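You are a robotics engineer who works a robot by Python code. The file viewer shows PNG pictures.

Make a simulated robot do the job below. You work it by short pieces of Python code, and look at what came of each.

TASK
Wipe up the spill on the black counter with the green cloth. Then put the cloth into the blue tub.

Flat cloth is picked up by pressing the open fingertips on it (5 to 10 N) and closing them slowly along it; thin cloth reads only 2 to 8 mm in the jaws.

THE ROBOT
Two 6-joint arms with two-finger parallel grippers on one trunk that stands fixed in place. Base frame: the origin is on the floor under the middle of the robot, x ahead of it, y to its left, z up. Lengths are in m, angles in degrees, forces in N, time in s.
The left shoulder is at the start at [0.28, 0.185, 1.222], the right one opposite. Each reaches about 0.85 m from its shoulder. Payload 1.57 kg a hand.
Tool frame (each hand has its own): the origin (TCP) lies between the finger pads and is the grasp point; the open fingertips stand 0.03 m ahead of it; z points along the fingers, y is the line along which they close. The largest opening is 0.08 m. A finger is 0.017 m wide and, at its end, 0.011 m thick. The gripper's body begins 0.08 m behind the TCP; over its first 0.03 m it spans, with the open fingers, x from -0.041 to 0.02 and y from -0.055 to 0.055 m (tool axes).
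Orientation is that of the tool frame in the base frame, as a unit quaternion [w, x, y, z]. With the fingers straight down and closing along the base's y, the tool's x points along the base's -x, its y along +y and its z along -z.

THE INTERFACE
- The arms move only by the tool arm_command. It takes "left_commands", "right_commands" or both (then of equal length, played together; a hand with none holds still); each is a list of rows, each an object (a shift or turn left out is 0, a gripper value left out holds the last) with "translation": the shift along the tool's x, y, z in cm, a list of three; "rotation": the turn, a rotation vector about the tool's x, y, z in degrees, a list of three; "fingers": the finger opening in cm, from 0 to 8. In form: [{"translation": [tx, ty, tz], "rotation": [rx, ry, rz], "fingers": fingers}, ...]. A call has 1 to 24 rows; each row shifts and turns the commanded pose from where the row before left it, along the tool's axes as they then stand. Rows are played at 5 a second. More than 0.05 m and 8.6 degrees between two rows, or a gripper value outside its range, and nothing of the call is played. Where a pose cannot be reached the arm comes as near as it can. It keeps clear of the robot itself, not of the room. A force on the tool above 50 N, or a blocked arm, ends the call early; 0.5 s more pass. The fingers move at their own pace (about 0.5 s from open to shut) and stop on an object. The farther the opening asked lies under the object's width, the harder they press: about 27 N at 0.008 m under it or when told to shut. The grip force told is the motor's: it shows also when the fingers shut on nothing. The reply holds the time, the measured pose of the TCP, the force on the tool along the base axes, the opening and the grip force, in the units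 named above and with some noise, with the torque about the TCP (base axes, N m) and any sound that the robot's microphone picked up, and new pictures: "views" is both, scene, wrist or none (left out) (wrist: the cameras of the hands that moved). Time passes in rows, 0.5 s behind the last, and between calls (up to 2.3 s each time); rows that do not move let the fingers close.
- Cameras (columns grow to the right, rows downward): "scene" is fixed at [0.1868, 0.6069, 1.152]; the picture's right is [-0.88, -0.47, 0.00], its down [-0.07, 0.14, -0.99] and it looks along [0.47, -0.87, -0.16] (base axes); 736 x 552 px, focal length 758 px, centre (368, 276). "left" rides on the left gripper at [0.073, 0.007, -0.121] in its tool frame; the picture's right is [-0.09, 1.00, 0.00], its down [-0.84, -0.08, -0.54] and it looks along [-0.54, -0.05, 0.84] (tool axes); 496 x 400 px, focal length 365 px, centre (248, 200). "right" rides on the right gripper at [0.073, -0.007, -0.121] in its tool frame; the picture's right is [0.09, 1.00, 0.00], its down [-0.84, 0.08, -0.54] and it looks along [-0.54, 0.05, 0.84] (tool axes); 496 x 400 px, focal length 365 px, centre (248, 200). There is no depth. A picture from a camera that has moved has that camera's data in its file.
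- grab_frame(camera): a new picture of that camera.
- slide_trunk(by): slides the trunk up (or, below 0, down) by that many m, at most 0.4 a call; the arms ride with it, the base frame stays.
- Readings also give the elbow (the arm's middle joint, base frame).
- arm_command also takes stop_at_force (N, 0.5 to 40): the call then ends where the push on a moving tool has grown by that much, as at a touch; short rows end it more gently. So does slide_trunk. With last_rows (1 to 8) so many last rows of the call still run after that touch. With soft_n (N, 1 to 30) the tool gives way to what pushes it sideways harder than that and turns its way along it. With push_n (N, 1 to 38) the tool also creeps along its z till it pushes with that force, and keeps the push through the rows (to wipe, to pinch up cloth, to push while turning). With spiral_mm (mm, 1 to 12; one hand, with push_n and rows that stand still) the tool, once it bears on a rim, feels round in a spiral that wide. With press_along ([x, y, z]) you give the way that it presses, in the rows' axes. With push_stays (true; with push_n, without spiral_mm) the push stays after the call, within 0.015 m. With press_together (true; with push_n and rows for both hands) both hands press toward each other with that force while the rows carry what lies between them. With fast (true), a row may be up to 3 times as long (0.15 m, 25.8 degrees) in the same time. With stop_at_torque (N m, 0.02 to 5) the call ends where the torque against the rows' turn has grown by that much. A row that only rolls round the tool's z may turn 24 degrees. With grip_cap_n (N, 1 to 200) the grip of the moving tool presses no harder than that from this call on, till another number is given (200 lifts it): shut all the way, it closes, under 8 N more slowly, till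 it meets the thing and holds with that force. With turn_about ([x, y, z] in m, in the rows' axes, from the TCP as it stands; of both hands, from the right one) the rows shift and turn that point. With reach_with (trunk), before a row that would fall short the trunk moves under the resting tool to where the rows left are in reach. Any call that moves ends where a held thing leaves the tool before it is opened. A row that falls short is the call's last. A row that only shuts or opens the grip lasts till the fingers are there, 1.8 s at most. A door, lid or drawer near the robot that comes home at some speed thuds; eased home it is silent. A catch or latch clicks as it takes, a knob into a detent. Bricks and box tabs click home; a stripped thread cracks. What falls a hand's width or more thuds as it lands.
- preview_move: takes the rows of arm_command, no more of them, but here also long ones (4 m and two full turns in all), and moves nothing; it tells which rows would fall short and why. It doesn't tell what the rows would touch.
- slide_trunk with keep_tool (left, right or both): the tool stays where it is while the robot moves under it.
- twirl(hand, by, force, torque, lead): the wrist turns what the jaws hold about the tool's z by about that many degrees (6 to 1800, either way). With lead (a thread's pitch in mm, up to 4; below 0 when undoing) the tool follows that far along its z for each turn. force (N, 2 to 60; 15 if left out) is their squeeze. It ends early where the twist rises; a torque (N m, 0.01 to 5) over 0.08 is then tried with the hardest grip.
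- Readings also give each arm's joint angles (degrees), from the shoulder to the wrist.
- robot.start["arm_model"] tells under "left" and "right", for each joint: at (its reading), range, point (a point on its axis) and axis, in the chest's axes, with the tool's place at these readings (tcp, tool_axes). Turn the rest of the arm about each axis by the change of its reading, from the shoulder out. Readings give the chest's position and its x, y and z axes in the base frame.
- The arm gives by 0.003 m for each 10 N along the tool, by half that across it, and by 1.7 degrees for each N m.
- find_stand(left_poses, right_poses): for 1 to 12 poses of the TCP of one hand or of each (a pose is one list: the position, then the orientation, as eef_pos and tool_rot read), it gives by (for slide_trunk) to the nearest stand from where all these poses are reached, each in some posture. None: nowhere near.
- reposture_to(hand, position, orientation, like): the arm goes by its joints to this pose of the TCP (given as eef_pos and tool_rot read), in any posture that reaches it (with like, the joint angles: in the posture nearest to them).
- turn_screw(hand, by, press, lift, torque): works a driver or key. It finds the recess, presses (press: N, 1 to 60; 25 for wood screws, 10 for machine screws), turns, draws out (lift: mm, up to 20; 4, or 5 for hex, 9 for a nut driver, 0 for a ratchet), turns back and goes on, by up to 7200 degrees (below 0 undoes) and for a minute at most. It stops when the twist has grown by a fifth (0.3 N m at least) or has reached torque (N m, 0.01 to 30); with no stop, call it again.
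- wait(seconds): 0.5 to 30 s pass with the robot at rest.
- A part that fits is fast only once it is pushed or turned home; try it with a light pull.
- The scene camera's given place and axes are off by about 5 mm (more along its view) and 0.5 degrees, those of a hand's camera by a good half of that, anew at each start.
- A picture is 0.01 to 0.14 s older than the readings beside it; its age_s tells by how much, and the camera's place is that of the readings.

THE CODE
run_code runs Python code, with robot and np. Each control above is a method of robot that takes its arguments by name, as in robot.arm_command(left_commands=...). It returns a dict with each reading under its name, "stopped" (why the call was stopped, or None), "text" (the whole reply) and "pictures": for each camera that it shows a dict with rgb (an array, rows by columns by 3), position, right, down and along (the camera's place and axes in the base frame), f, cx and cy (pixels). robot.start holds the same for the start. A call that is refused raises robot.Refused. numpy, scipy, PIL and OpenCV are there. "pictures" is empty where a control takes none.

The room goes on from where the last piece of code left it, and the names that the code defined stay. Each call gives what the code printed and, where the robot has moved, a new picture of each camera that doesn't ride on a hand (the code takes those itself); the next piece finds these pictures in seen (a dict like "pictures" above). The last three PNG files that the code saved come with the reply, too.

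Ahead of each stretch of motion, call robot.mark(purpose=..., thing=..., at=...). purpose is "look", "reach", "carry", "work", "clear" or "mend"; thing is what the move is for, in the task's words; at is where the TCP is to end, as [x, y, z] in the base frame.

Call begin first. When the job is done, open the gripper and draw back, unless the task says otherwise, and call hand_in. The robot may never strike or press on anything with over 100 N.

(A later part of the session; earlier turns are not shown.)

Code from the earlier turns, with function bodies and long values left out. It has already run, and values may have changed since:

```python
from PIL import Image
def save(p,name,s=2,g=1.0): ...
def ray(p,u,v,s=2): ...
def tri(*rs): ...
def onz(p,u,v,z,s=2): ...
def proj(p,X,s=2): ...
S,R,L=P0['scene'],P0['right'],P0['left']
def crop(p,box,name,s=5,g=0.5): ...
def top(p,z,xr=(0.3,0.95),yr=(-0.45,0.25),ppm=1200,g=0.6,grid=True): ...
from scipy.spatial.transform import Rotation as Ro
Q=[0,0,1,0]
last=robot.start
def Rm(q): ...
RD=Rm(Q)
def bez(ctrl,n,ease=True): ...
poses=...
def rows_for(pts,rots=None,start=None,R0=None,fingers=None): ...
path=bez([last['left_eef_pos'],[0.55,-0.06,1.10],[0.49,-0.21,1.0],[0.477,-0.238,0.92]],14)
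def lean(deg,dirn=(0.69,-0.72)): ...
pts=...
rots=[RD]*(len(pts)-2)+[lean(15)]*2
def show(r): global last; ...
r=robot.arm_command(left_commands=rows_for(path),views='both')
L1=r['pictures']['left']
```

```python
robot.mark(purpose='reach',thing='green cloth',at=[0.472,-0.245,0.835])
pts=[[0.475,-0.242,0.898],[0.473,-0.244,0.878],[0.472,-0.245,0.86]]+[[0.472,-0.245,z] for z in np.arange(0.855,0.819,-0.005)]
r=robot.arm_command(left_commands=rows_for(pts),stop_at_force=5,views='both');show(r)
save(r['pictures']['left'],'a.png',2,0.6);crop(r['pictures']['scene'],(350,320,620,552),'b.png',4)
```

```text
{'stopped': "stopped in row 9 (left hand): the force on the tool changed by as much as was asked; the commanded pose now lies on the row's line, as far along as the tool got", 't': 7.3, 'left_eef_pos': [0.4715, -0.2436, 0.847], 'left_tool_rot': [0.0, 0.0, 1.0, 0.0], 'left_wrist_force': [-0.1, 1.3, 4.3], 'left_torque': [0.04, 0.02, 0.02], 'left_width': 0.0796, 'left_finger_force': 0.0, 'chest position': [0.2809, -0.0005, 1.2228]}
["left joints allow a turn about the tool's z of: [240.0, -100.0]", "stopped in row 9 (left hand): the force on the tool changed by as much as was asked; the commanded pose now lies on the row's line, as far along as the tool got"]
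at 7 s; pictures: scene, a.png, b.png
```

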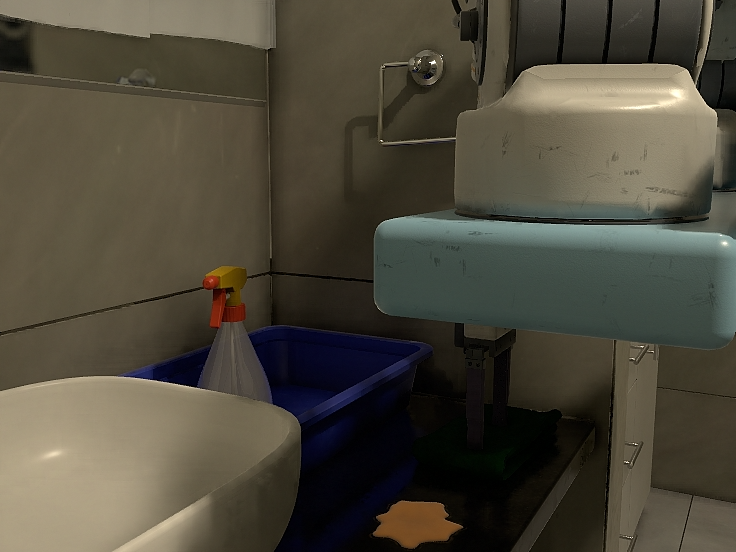

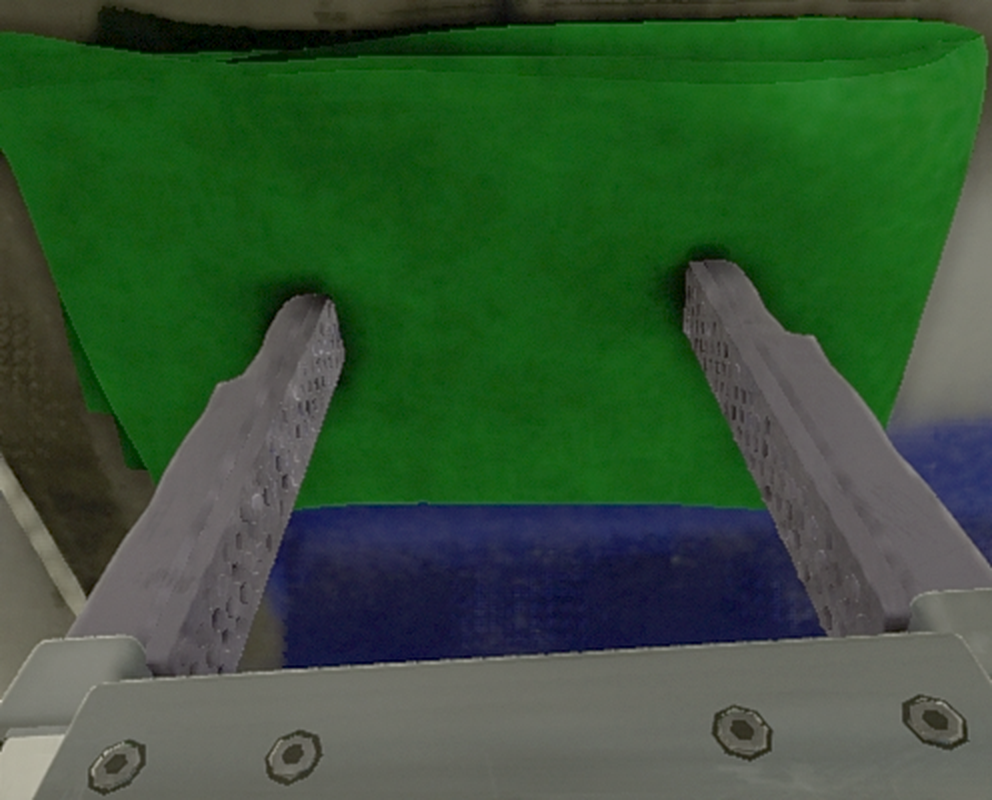

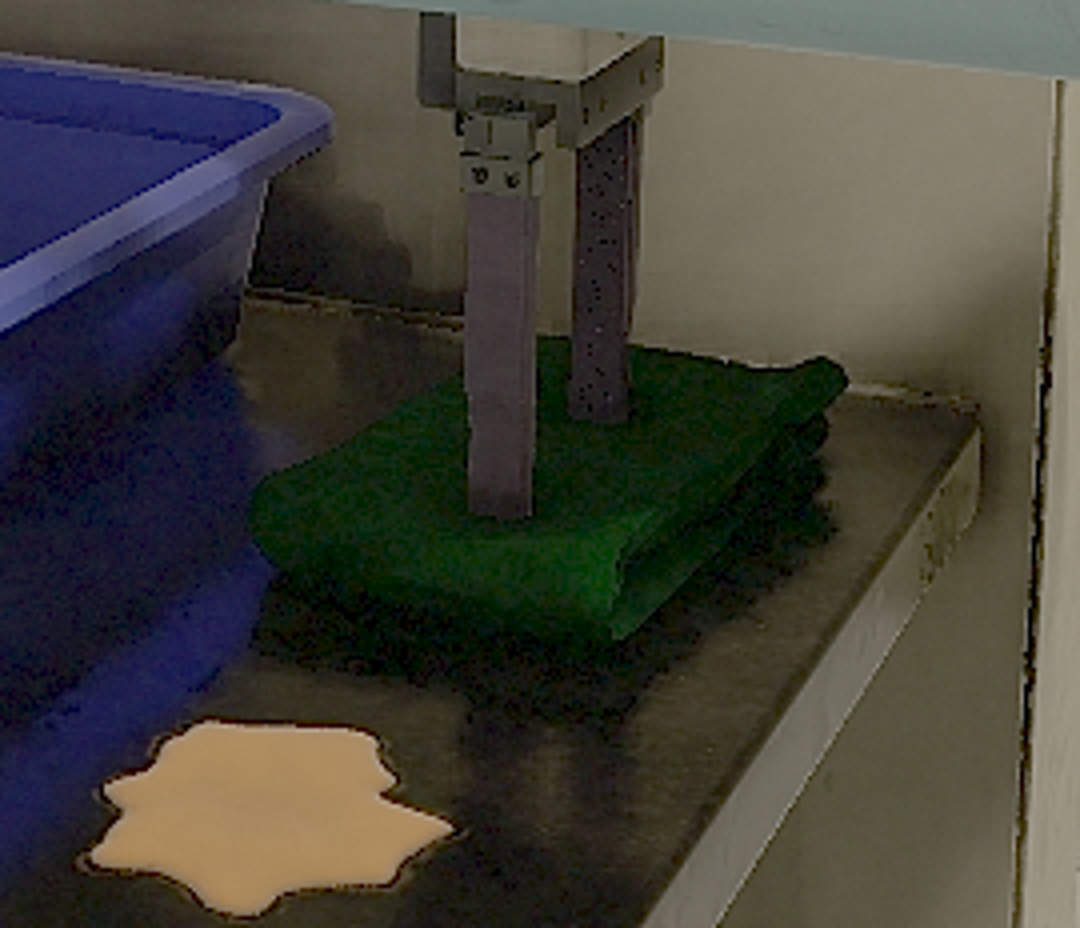

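```python
robot.mark(purpose='reach',thing='green cloth',at=[0.472,-0.244,0.843])
rows=[{'fingers':8.0}]*2+[{'fingers':float(f)} for f in np.linspace(7.5,0,16)]+[{'fingers':0.0}]
r=robot.arm_command(left_commands=rows,push_n=8,views='both');show(r)
save(r['pictures']['left'],'a.png',2,0.6);crop(r['pictures']['scene'],(350,320,620,552),'b.png',4)
save(robot.grab_frame(camera='right')['pictures']['right'],'c.png',2,0.6)
```

```text
{'stopped': None, 't': 13.3, 'left_eef_pos': [0.4717, -0.2451, 0.8441], 'left_tool_rot': [0.001, 0.0, 1.0, -0.002], 'left_wrist_force': [-0.6, 0.5, 8.3], 'left_torque': [-0.07, 0.01, -0.02], 'left_width': 0.0199, 'left_finger_force': 26.9, 'chest position': [0.2808, -0.0005, 1.2229]}
["left joints allow a turn about the tool's z of: [240.0, -100.0]"]
at 13 s; pictures: scene, a.png, b.png, c.png
```

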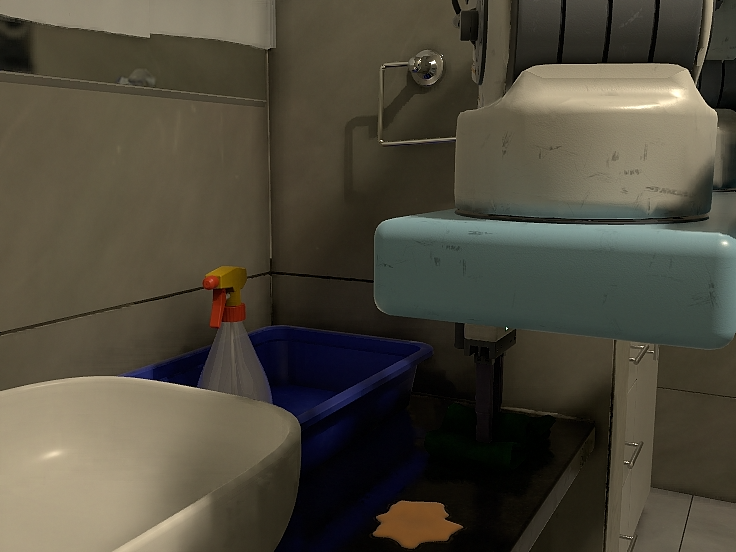

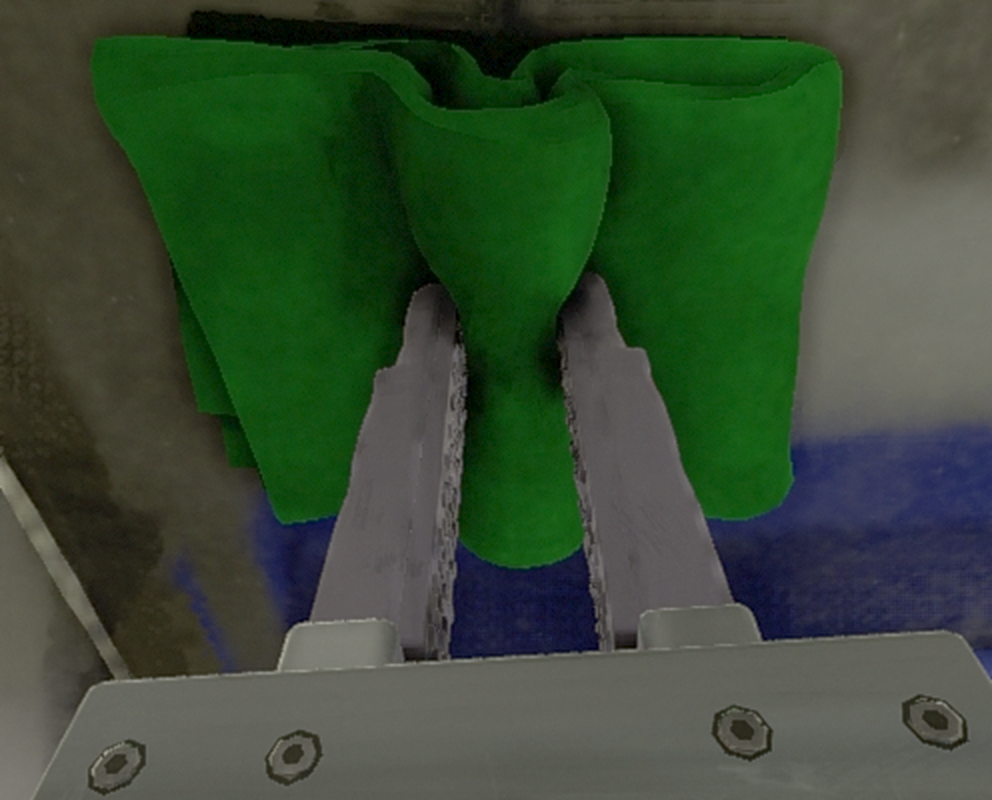

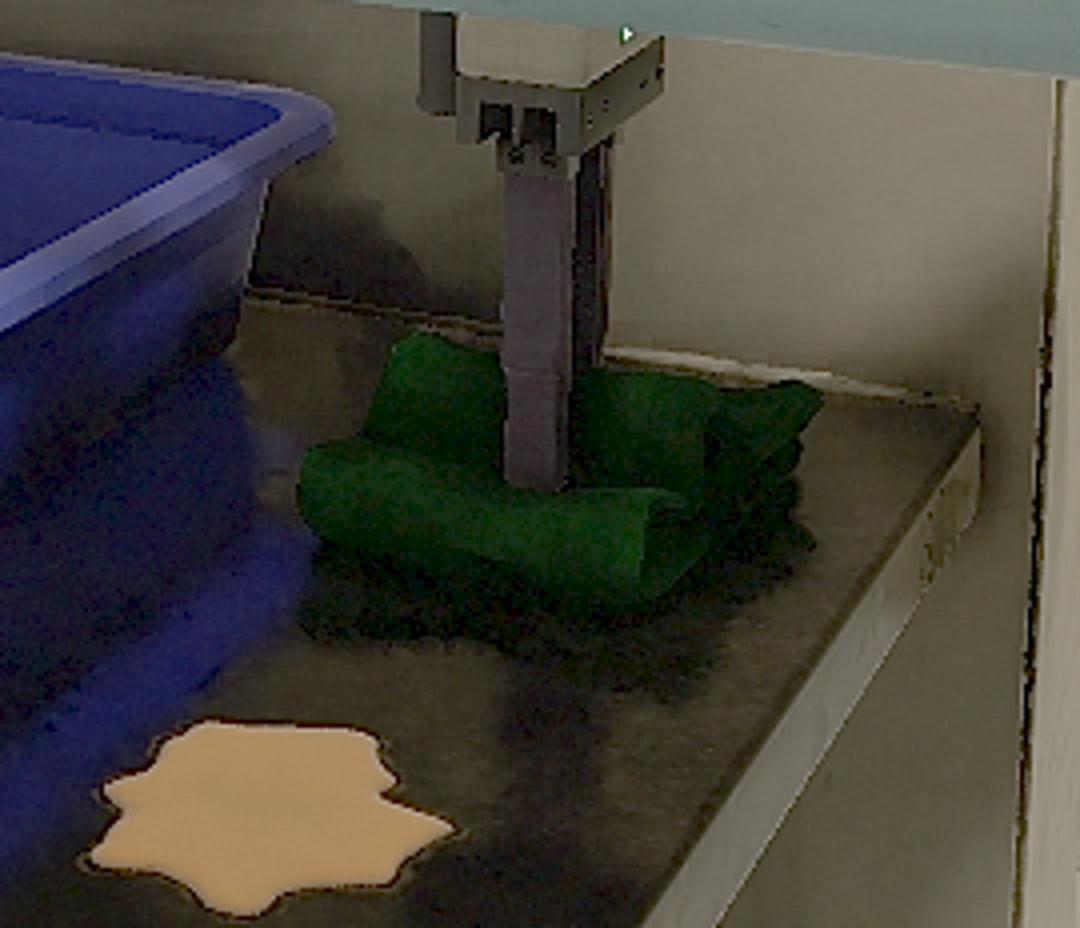

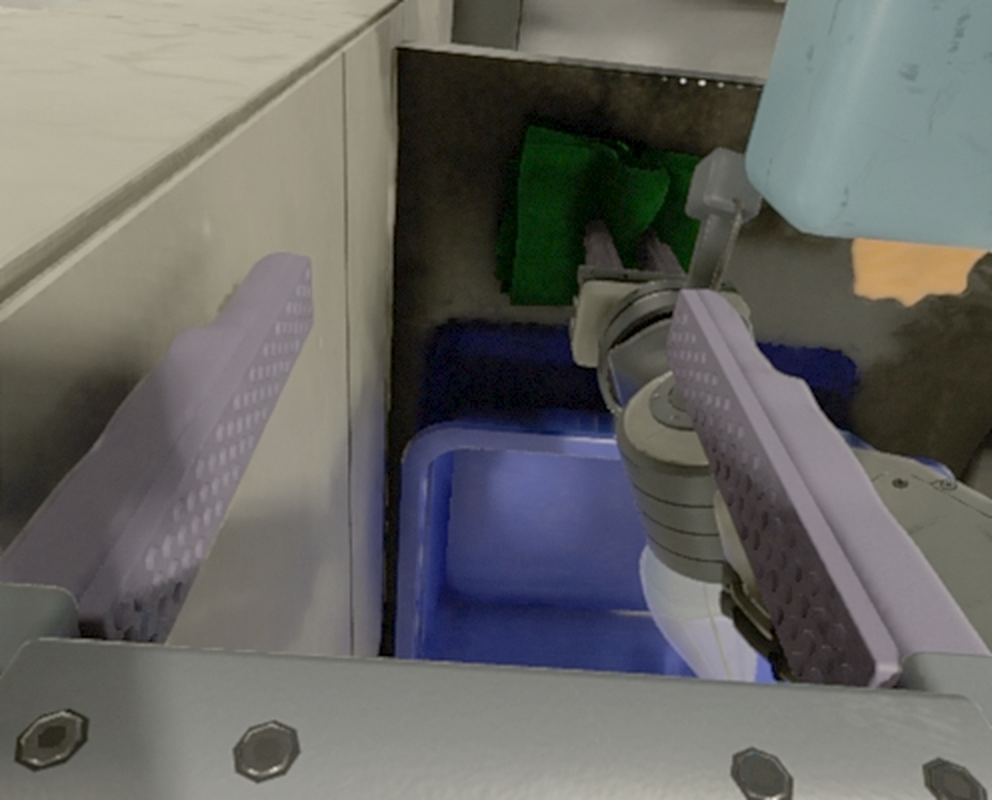

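```python
p0=np.array(last['left_eef_pos'])
ys=[-0.238,-0.225,-0.208,-0.19,-0.172,-0.155,-0.14]+list(np.linspace(-0.128,0.025,15))
pts=[[np.interp(y,[-0.245,-0.15],[p0[0],0.469]),y,p0[2]] for y in ys]
rows=rows_for(pts,R0=RD)
print(robot.preview_move(left_commands=rows)['text'])
robot.mark(purpose='work',thing='spill on the black counter',at=[0.469,0.025,0.844])
r=robot.arm_command(left_commands=rows,push_n=7,views='both');show(r)
save(r['pictures']['left'],'a.png',2,0.6);crop(r['pictures']['scene'],(270,320,620,552),'b.png',4)
save(robot.grab_frame(camera='right')['pictures']['right'],'c.png',2,0.6)
```

```text
every row is in reach
{'stopped': None, 't': 18.3, 'left_eef_pos': [0.4688, 0.024, 0.846], 'left_tool_rot': [0.001, -0.001, 1.0, -0.004], 'left_wrist_force': [0.3, -2.9, 7.8], 'left_torque': [-0.15, 0.07, 0.02], 'left_width': 0.0196, 'left_finger_force': 25.8, 'chest position': [0.2808, -0.0007, 1.2229]}
["left joints allow a turn about the tool's z of: [210.0, -130.0]"]
at 18 s; pictures: scene, a.png, b.png, c.png
```

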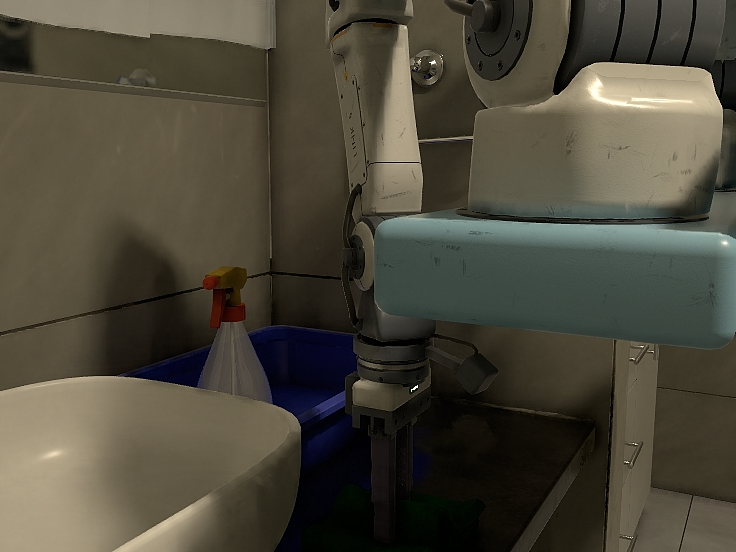

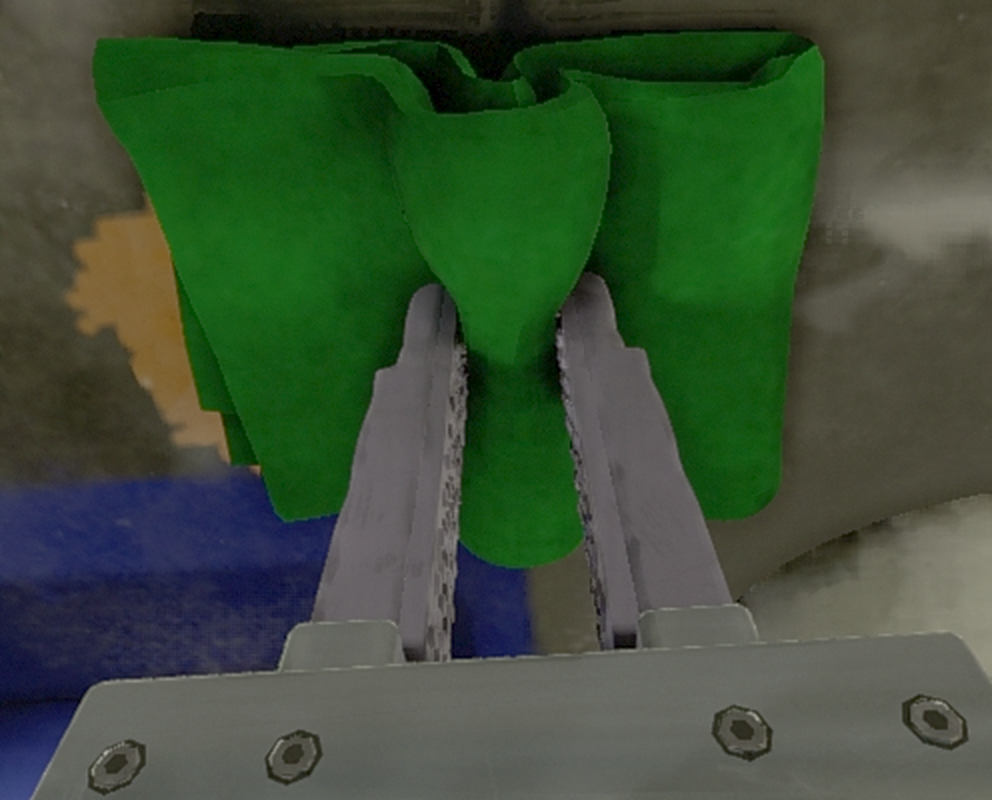

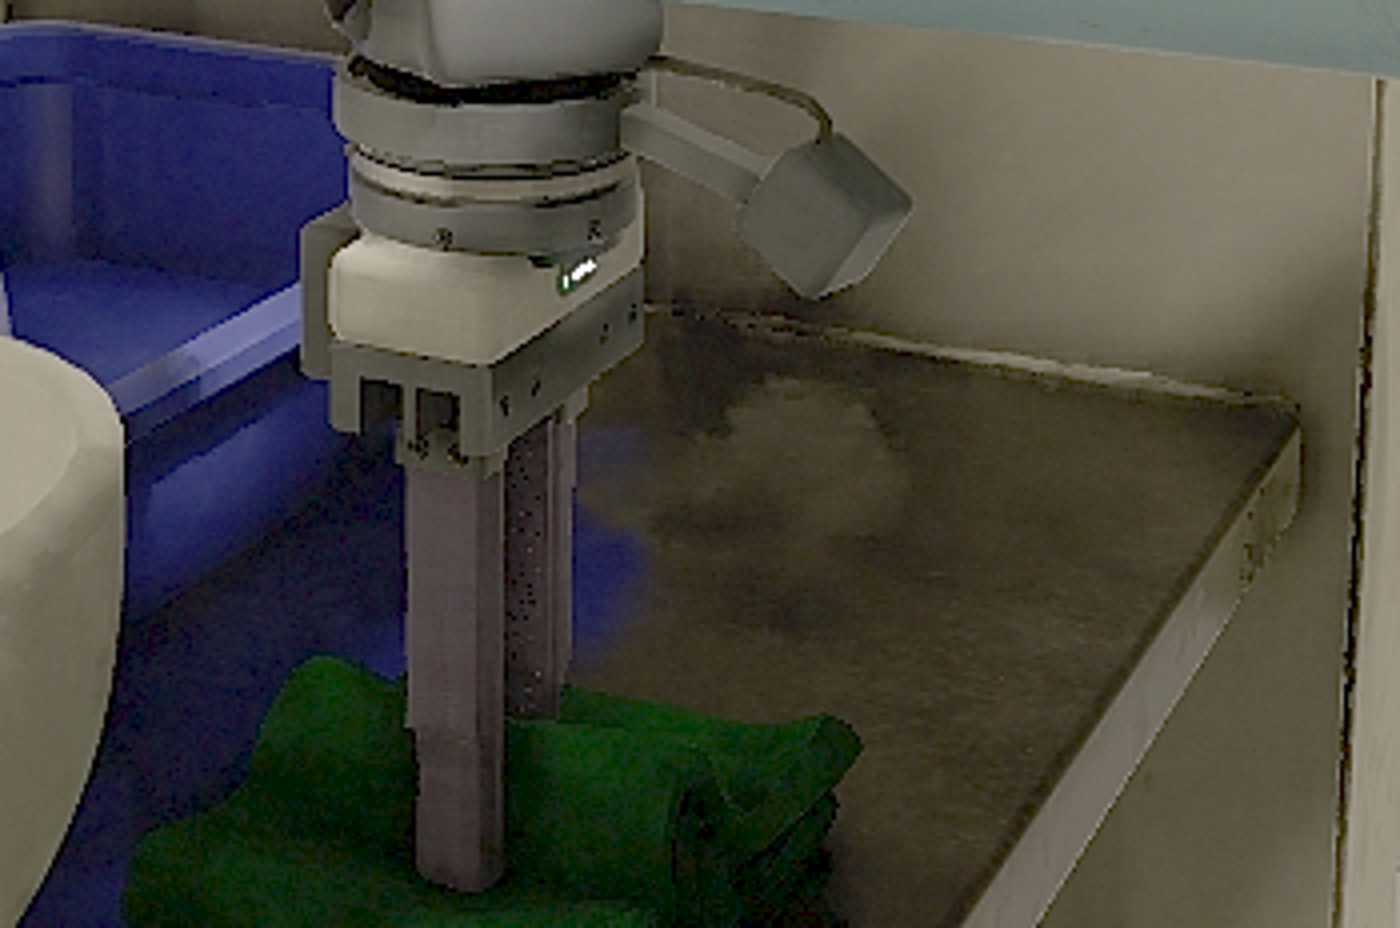

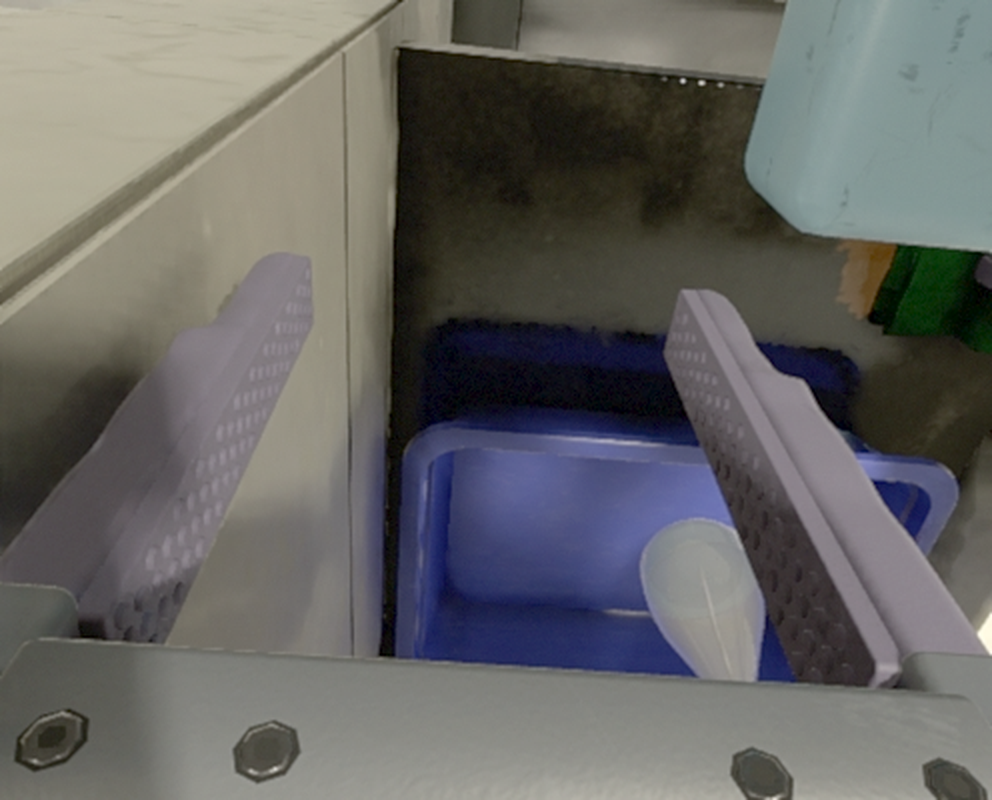

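```python
def look(r=None):
    ps={c:robot.grab_frame(camera=c)['pictures'][c] for c in ('left','right','scene')}
    save(ps['left'],'a.png',2,0.6);crop(ps['scene'],(270,320,620,552),'b.png',4)
    Image.fromarray(np.hstack([top(ps[c],0.80,(0.35,0.62),(-0.18,0.15),1700) for c in ps])).save('c.png')
    return ps
p0=np.array(last['left_eef_pos'])
ys=list(np.linspace(0.02,-0.14,23))
pts=[[np.interp(-y,[-0.024,-0.005],[p0[0],0.483]),y,p0[2]] for y in ys]
rows=rows_for(pts,R0=RD)
robot.mark(purpose='work',thing='spill on the black counter',at=[0.483,-0.14,0.844])
r=robot.arm_command(left_commands=rows,push_n=10);show(r)
ps=look()
```

```text
{'stopped': None, 't': 23.5, 'left_eef_pos': [0.4813, -0.1376, 0.8435], 'left_tool_rot': [0.0, -0.001, 1.0, -0.001], 'left_wrist_force': [1.1, 3.0, 9.8], 'left_torque': [0.04, 0.01, -0.01], 'left_width': 0.0196, 'left_finger_force': 26.5, 'chest position': [0.2808, -0.0004, 1.2229]}
["left joints allow a turn about the tool's z of: [230.0, -110.0]"]
at 23 s; pictures: scene, a.png, b.png, c.png
```

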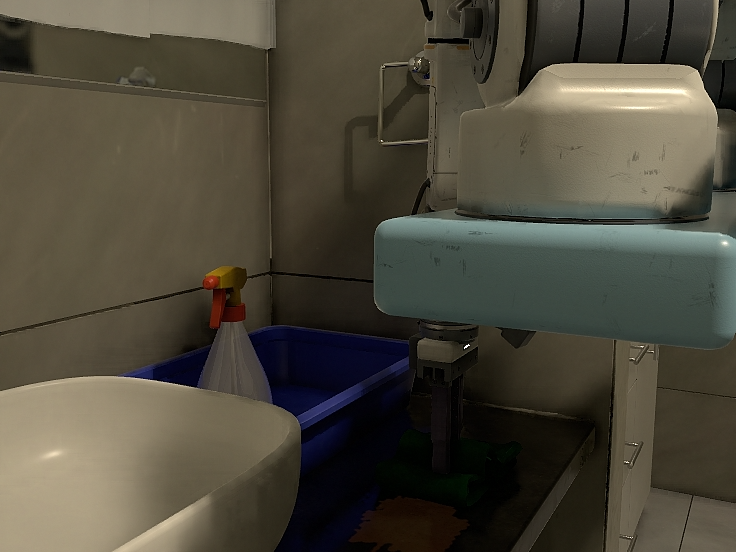

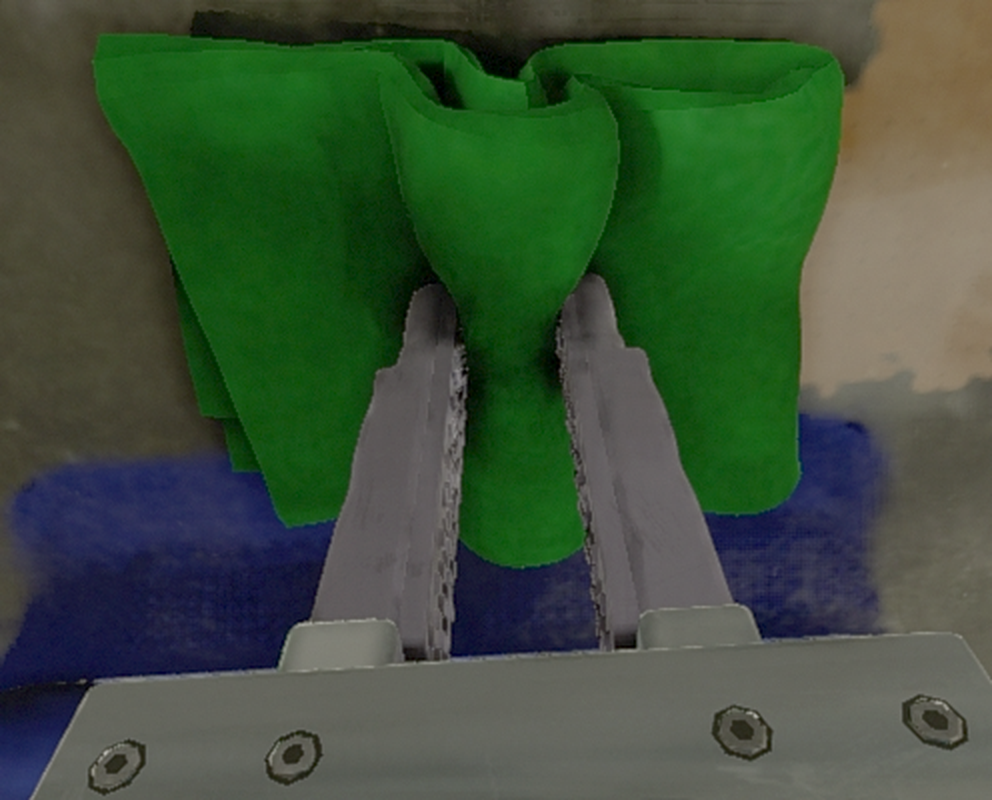

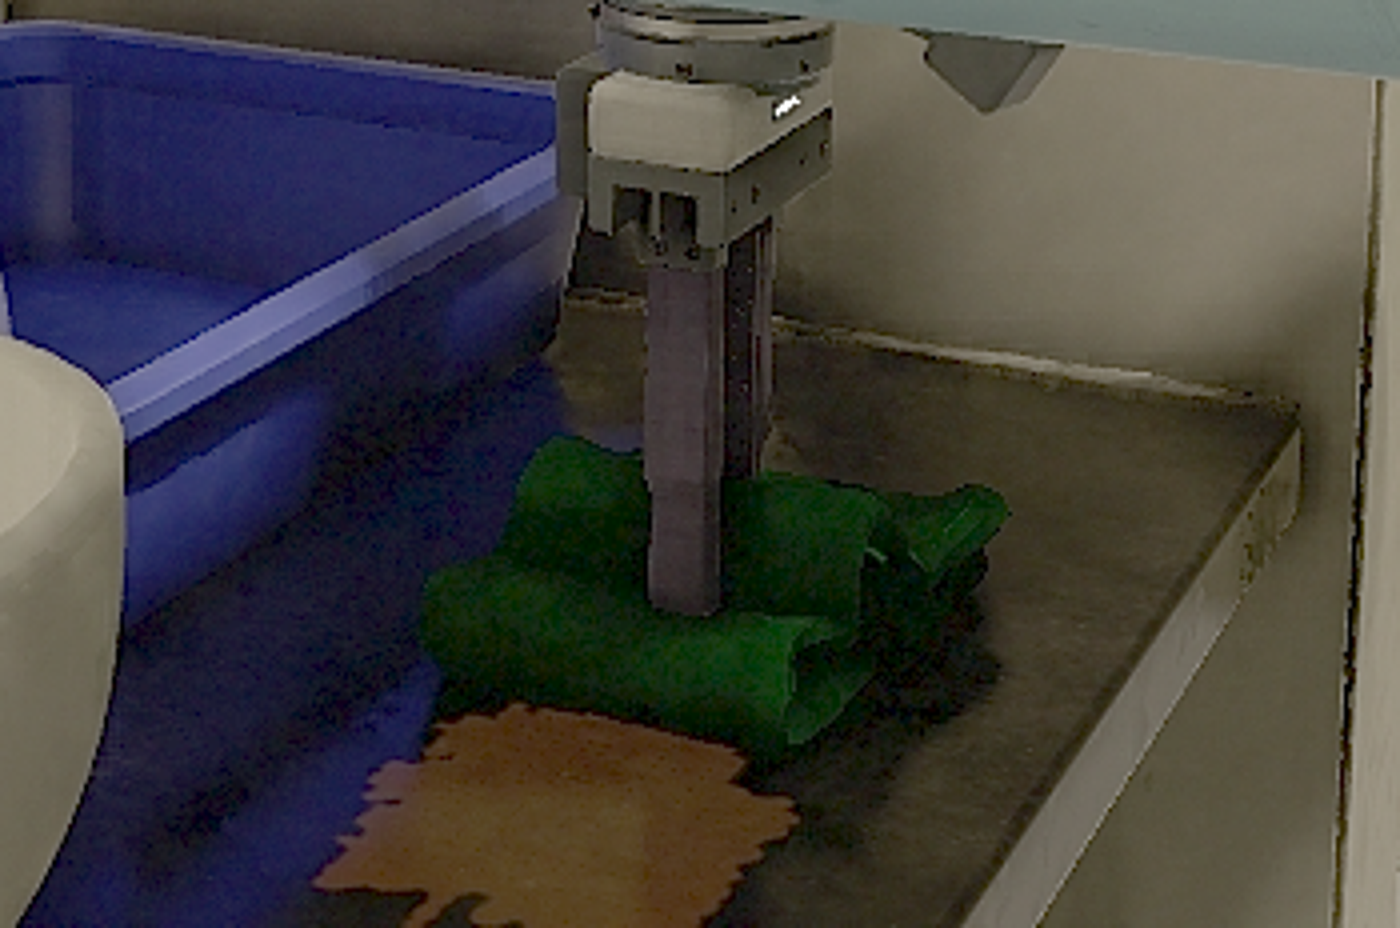

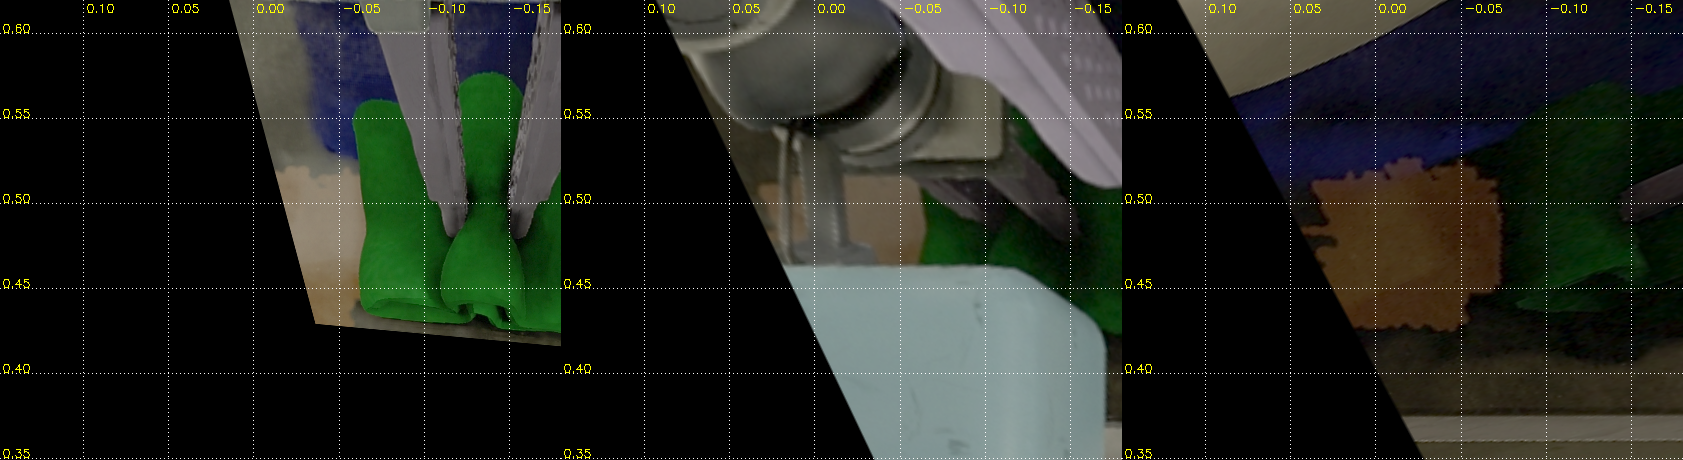

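```python
Image.fromarray(np.hstack([top(p,0.925,(0.4,0.9),(-0.1,0.3),1400) for p in (S,L)])).save('a.png')
hist=[ps]
def samp(p,X):
    u,v=proj(p,X,1);u=int(round(u));v=int(round(v));return p['rgb'][v-1:v+2,u-2:u+3].reshape(-1,3).mean(0).round()
for x in (0.435,0.455,0.475,0.495,0.512):
    print(x,[samp(ps['scene'],[x,y,0.8]) for y in (-0.055,-0.03,-0.005)],samp(S,[x,-0.03,0.8]))
```

```text
0.435 [array([7., 4., 1.]), array([25., 12.,  3.]), array([28., 13.,  4.])] [109.  71.  35.]
0.455 [array([25., 11.,  3.]), array([27., 13.,  3.]), array([30., 17.,  4.])] [117.  76.  36.]
0.475 [array([23., 10.,  2.]), array([29., 16.,  4.]), array([32., 19.,  6.])] [111.  73.  35.]
0.495 [array([22.,  9.,  2.]), array([26., 12.,  3.]), array([31., 19.,  6.])] [115.  74.  35.]
0.512 [array([23., 10.,  2.]), array([25., 12.,  4.]), array([27., 14.,  9.])] [5. 3. 5.]
at 23 s; pictures: a.png
```

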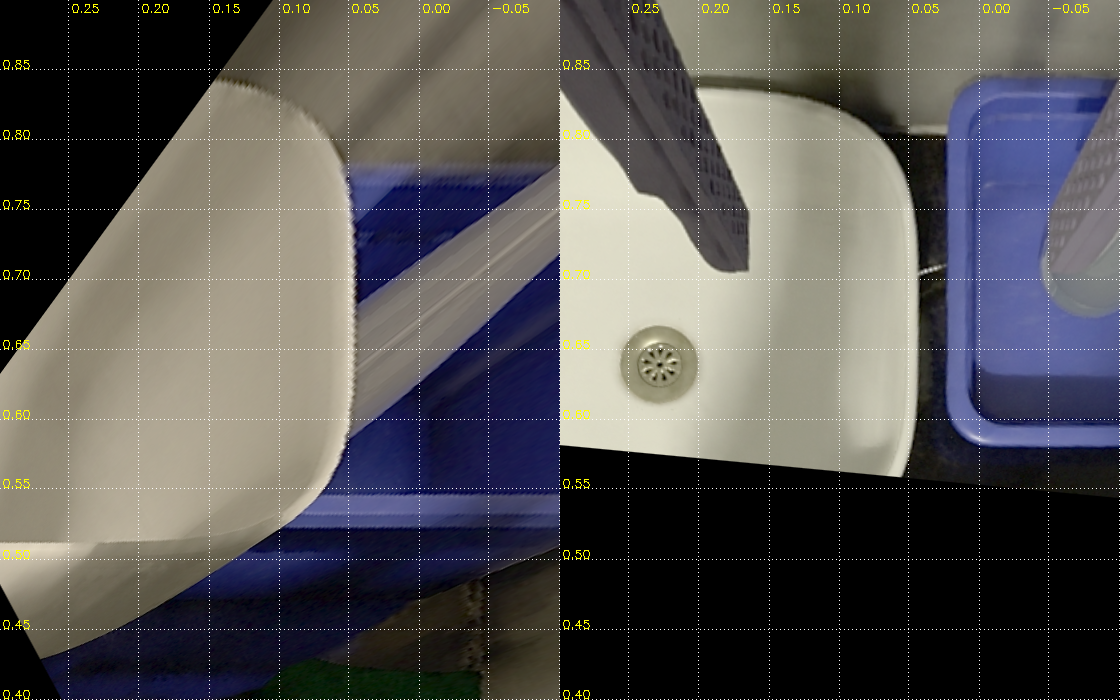

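```python
def poly(way,n):
    way=np.array(way,float);s=np.r_[0,np.cumsum(np.linalg.norm(np.diff(way,axis=0),axis=1))]
    return np.array([[np.interp(u,s,way[:,k]) for k in range(way.shape[1])] for u in np.linspace(0,s[-1],n+1)[1:]])
cmd=np.array([0.483,-0.14])
def wipe(way,n=24,push=10):
    global cmd
    pts=[[*q,0.844] for q in poly([cmd]+way,n)]
    rows=rows_for(pts,start=[*cmd,0.844],R0=RD)
    robot.mark(purpose='work',thing='spill on the black counter',at=[float(x) for x in pts[-1]])
    r=robot.arm_command(left_commands=rows,push_n=push);show(r)
    cmd=np.array(way[-1]);return r
r=wipe([[0.465,-0.115],[0.46,-0.09],[0.46,0.048]])
pm=robot.grab_frame(camera='left')['pictures']['left']
if r['stopped'] is None:
    r=wipe([[0.475,0.035],[0.488,0.01],[0.488,-0.15]])
ps=look();hist.append(ps);save(pm,'a.png',2,0.6)
for x in (0.435,0.455,0.475,0.495,0.512):
    print(x,[samp(ps['scene'],[x,y,0.8]) for y in (-0.055,-0.03,-0.005)])
```

```text
{'stopped': None, 't': 28.8, 'left_eef_pos': [0.4605, 0.046, 0.8448], 'left_tool_rot': [0.002, 0.0, 1.0, -0.004], 'left_wrist_force': [-1.1, -3.4, 9.8], 'left_torque': [-0.15, 0.02, 0.0], 'left_width': 0.0196, 'left_finger_force': 26.0, 'chest position': [0.2808, -0.0007, 1.2229]}
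["left joints allow a turn about the tool's z of: [210.0, -130.0]"]
{'stopped': None, 't': 34.1, 'left_eef_pos': [0.4867, -0.1484, 0.8433], 'left_tool_rot': [0.0, 0.0, 1.0, 0.0], 'left_wrist_force': [0.7, 3.7, 9.2], 'left_torque': [0.08, 0.01, 0.01], 'left_width': 0.0196, 'left_finger_force': 26.0, 'chest position': [0.2808, -0.0003, 1.2229]}
["left joints allow a turn about the tool's z of: [230.0, -110.0]"]
0.435 [array([3., 3., 1.]), array([10.,  5.,  3.]), array([11.,  5.,  3.])]
0.455 [array([7., 4., 1.]), array([13.,  6.,  3.]), array([15., 10.,  4.])]
0.475 [array([7., 4., 1.]), array([16., 11.,  4.]), array([19., 13.,  5.])]
0.495 [array([5., 3., 1.]), array([15.,  9.,  4.]), array([19., 13.,  5.])]
0.512 [array([5., 3., 1.]), array([12.,  6.,  3.]), array([13.,  8.,  9.])]
at 34 s; pictures: scene, b.png, c.png, a.png
```

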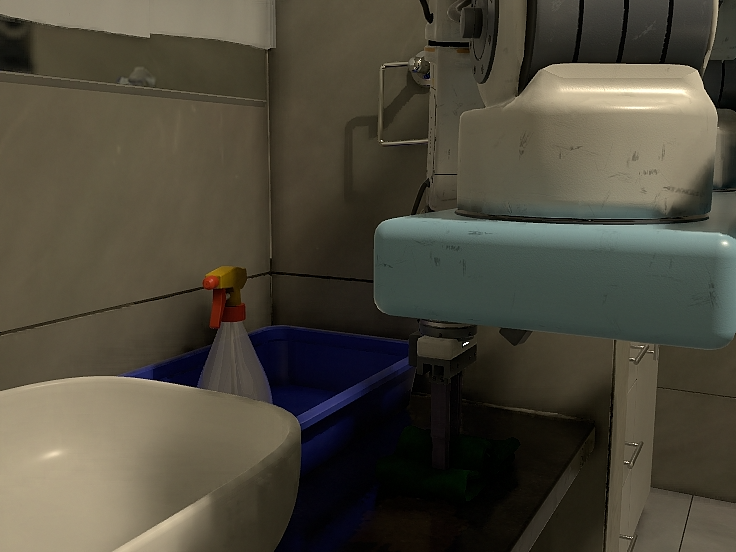

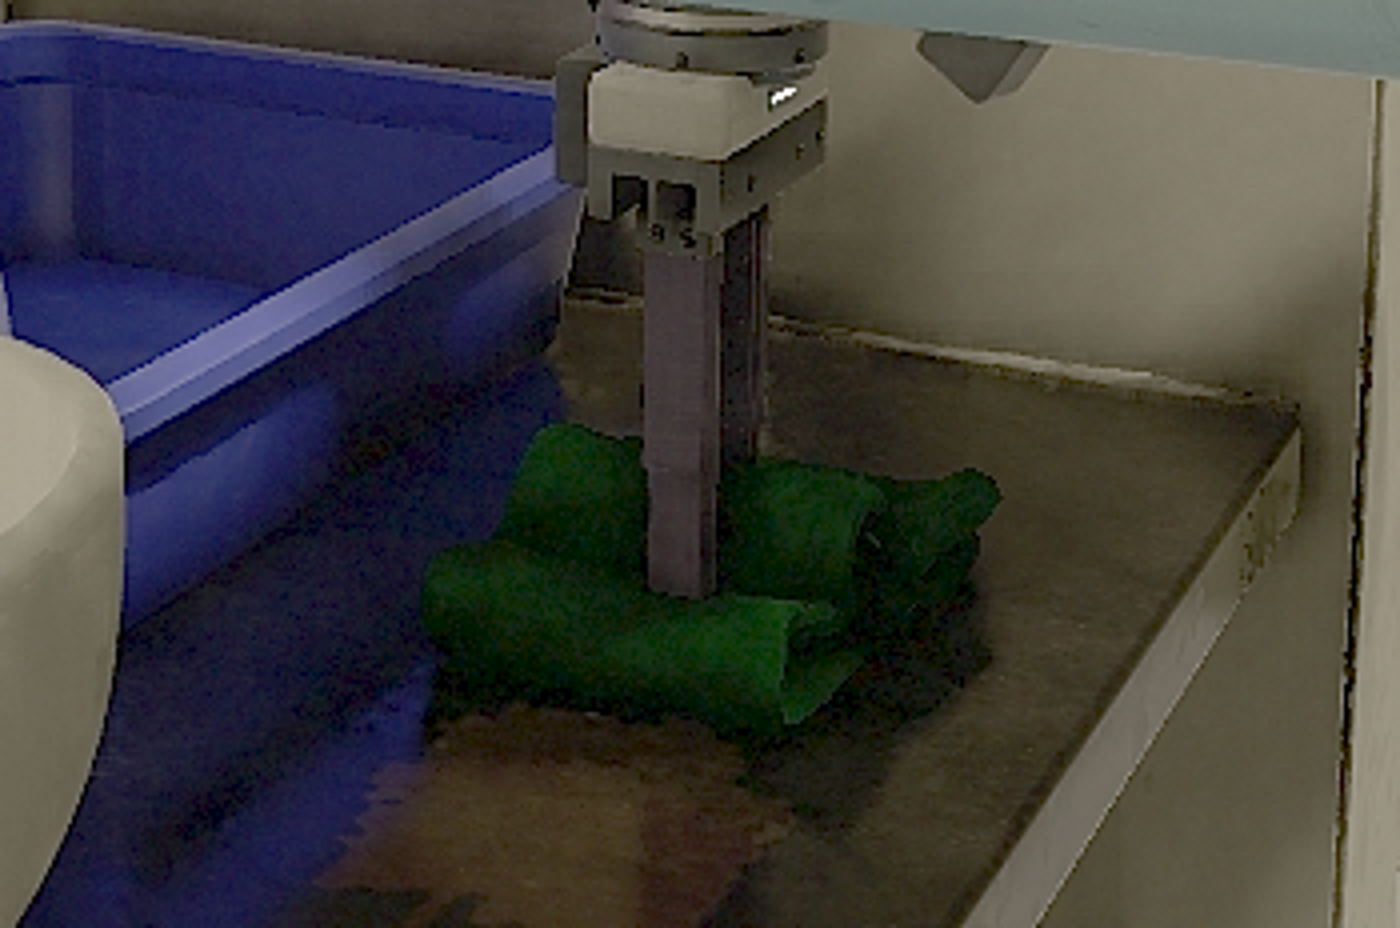

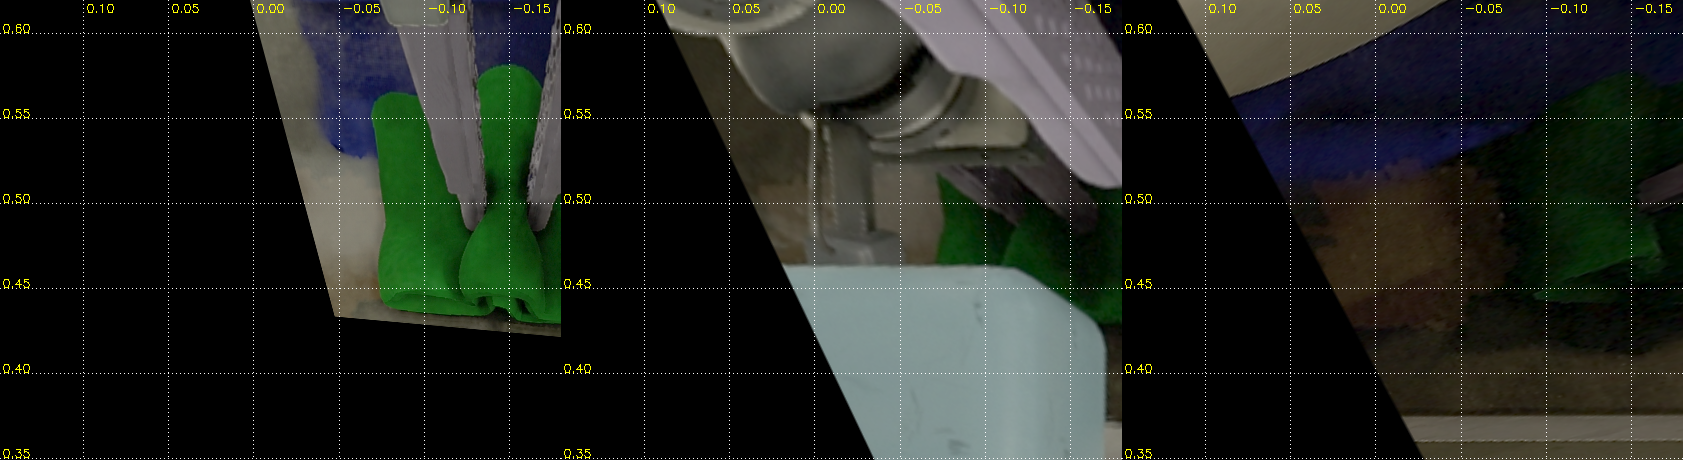

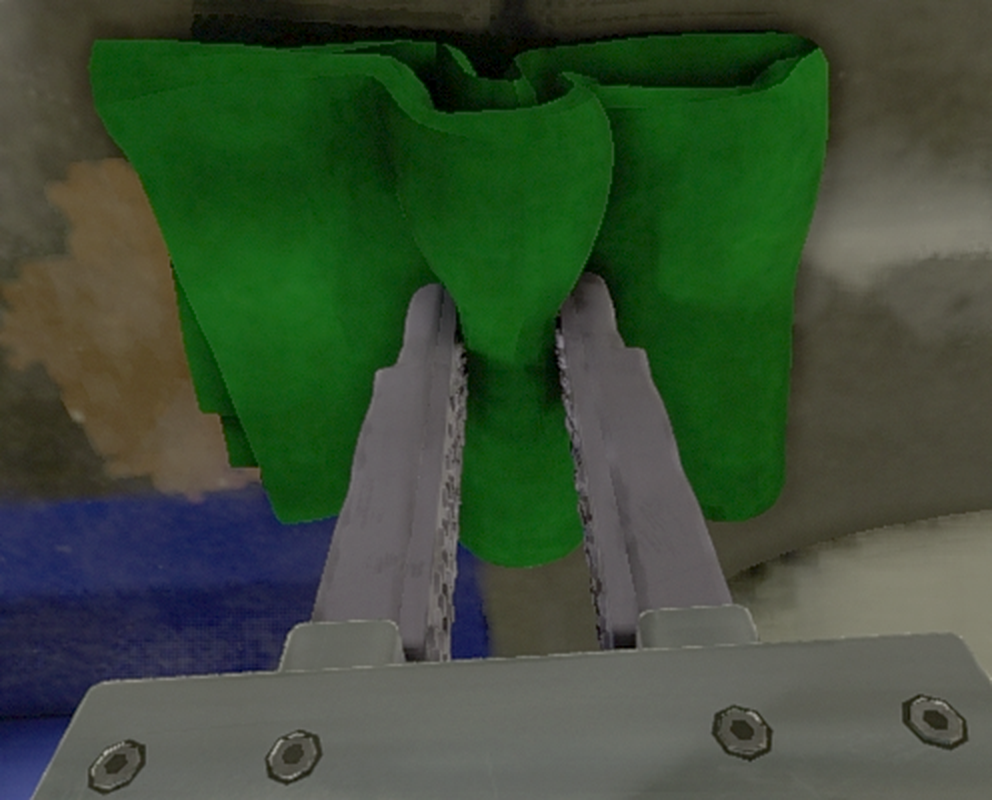

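```python
r=wipe([[0.47,-0.125],[0.464,-0.10],[0.464,0.05]],push=12)
pm=robot.grab_frame(camera='left')['pictures']['left']
if r['stopped'] is None:
    r=wipe([[0.474,0.038],[0.481,0.015],[0.481,-0.15]],push=12)
ps=look();hist.append(ps);save(pm,'a.png',2,0.6)
for x in (0.435,0.455,0.475,0.495,0.512):
    print(x,[samp(ps['scene'],[x,y,0.8]) for y in (-0.055,-0.03,-0.005)])
```

```text
{'stopped': None, 't': 39.5, 'left_eef_pos': [0.4651, 0.048, 0.8421], 'left_tool_rot': [0.001, 0.0, 1.0, -0.006], 'left_wrist_force': [0.8, -4.8, 12.9], 'left_torque': [-0.19, 0.01, -0.01], 'left_width': 0.0196, 'left_finger_force': 25.9, 'chest position': [0.2807, -0.0008, 1.2229]}
["left joints allow a turn about the tool's z of: [200.0, -130.0]"]
{'stopped': None, 't': 44.9, 'left_eef_pos': [0.4801, -0.1481, 0.8441], 'left_tool_rot': [0.0, -0.001, 1.0, 0.001], 'left_wrist_force': [1.3, 3.8, 12.4], 'left_torque': [0.1, -0.02, -0.04], 'left_width': 0.0196, 'left_finger_force': 26.3, 'chest position': [0.2807, -0.0003, 1.2229]}
["left joints allow a turn about the tool's z of: [230.0, -110.0]"]
0.435 [array([3., 2., 1.]), array([6., 4., 3.]), array([7., 4., 3.])]
0.455 [array([5., 4., 2.]), array([14.,  9.,  4.]), array([13.,  9.,  3.])]
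0.475 [array([3., 3., 1.]), array([13.,  9.,  3.]), array([16., 12.,  5.])]
0.495 [array([3., 2., 1.]), array([8., 5., 2.]), array([15., 11.,  4.])]
0.512 [array([3., 3., 1.]), array([6., 5., 3.]), array([ 9.,  6., 10.])]
at 45 s; pictures: scene, b.png, c.png, a.png
```

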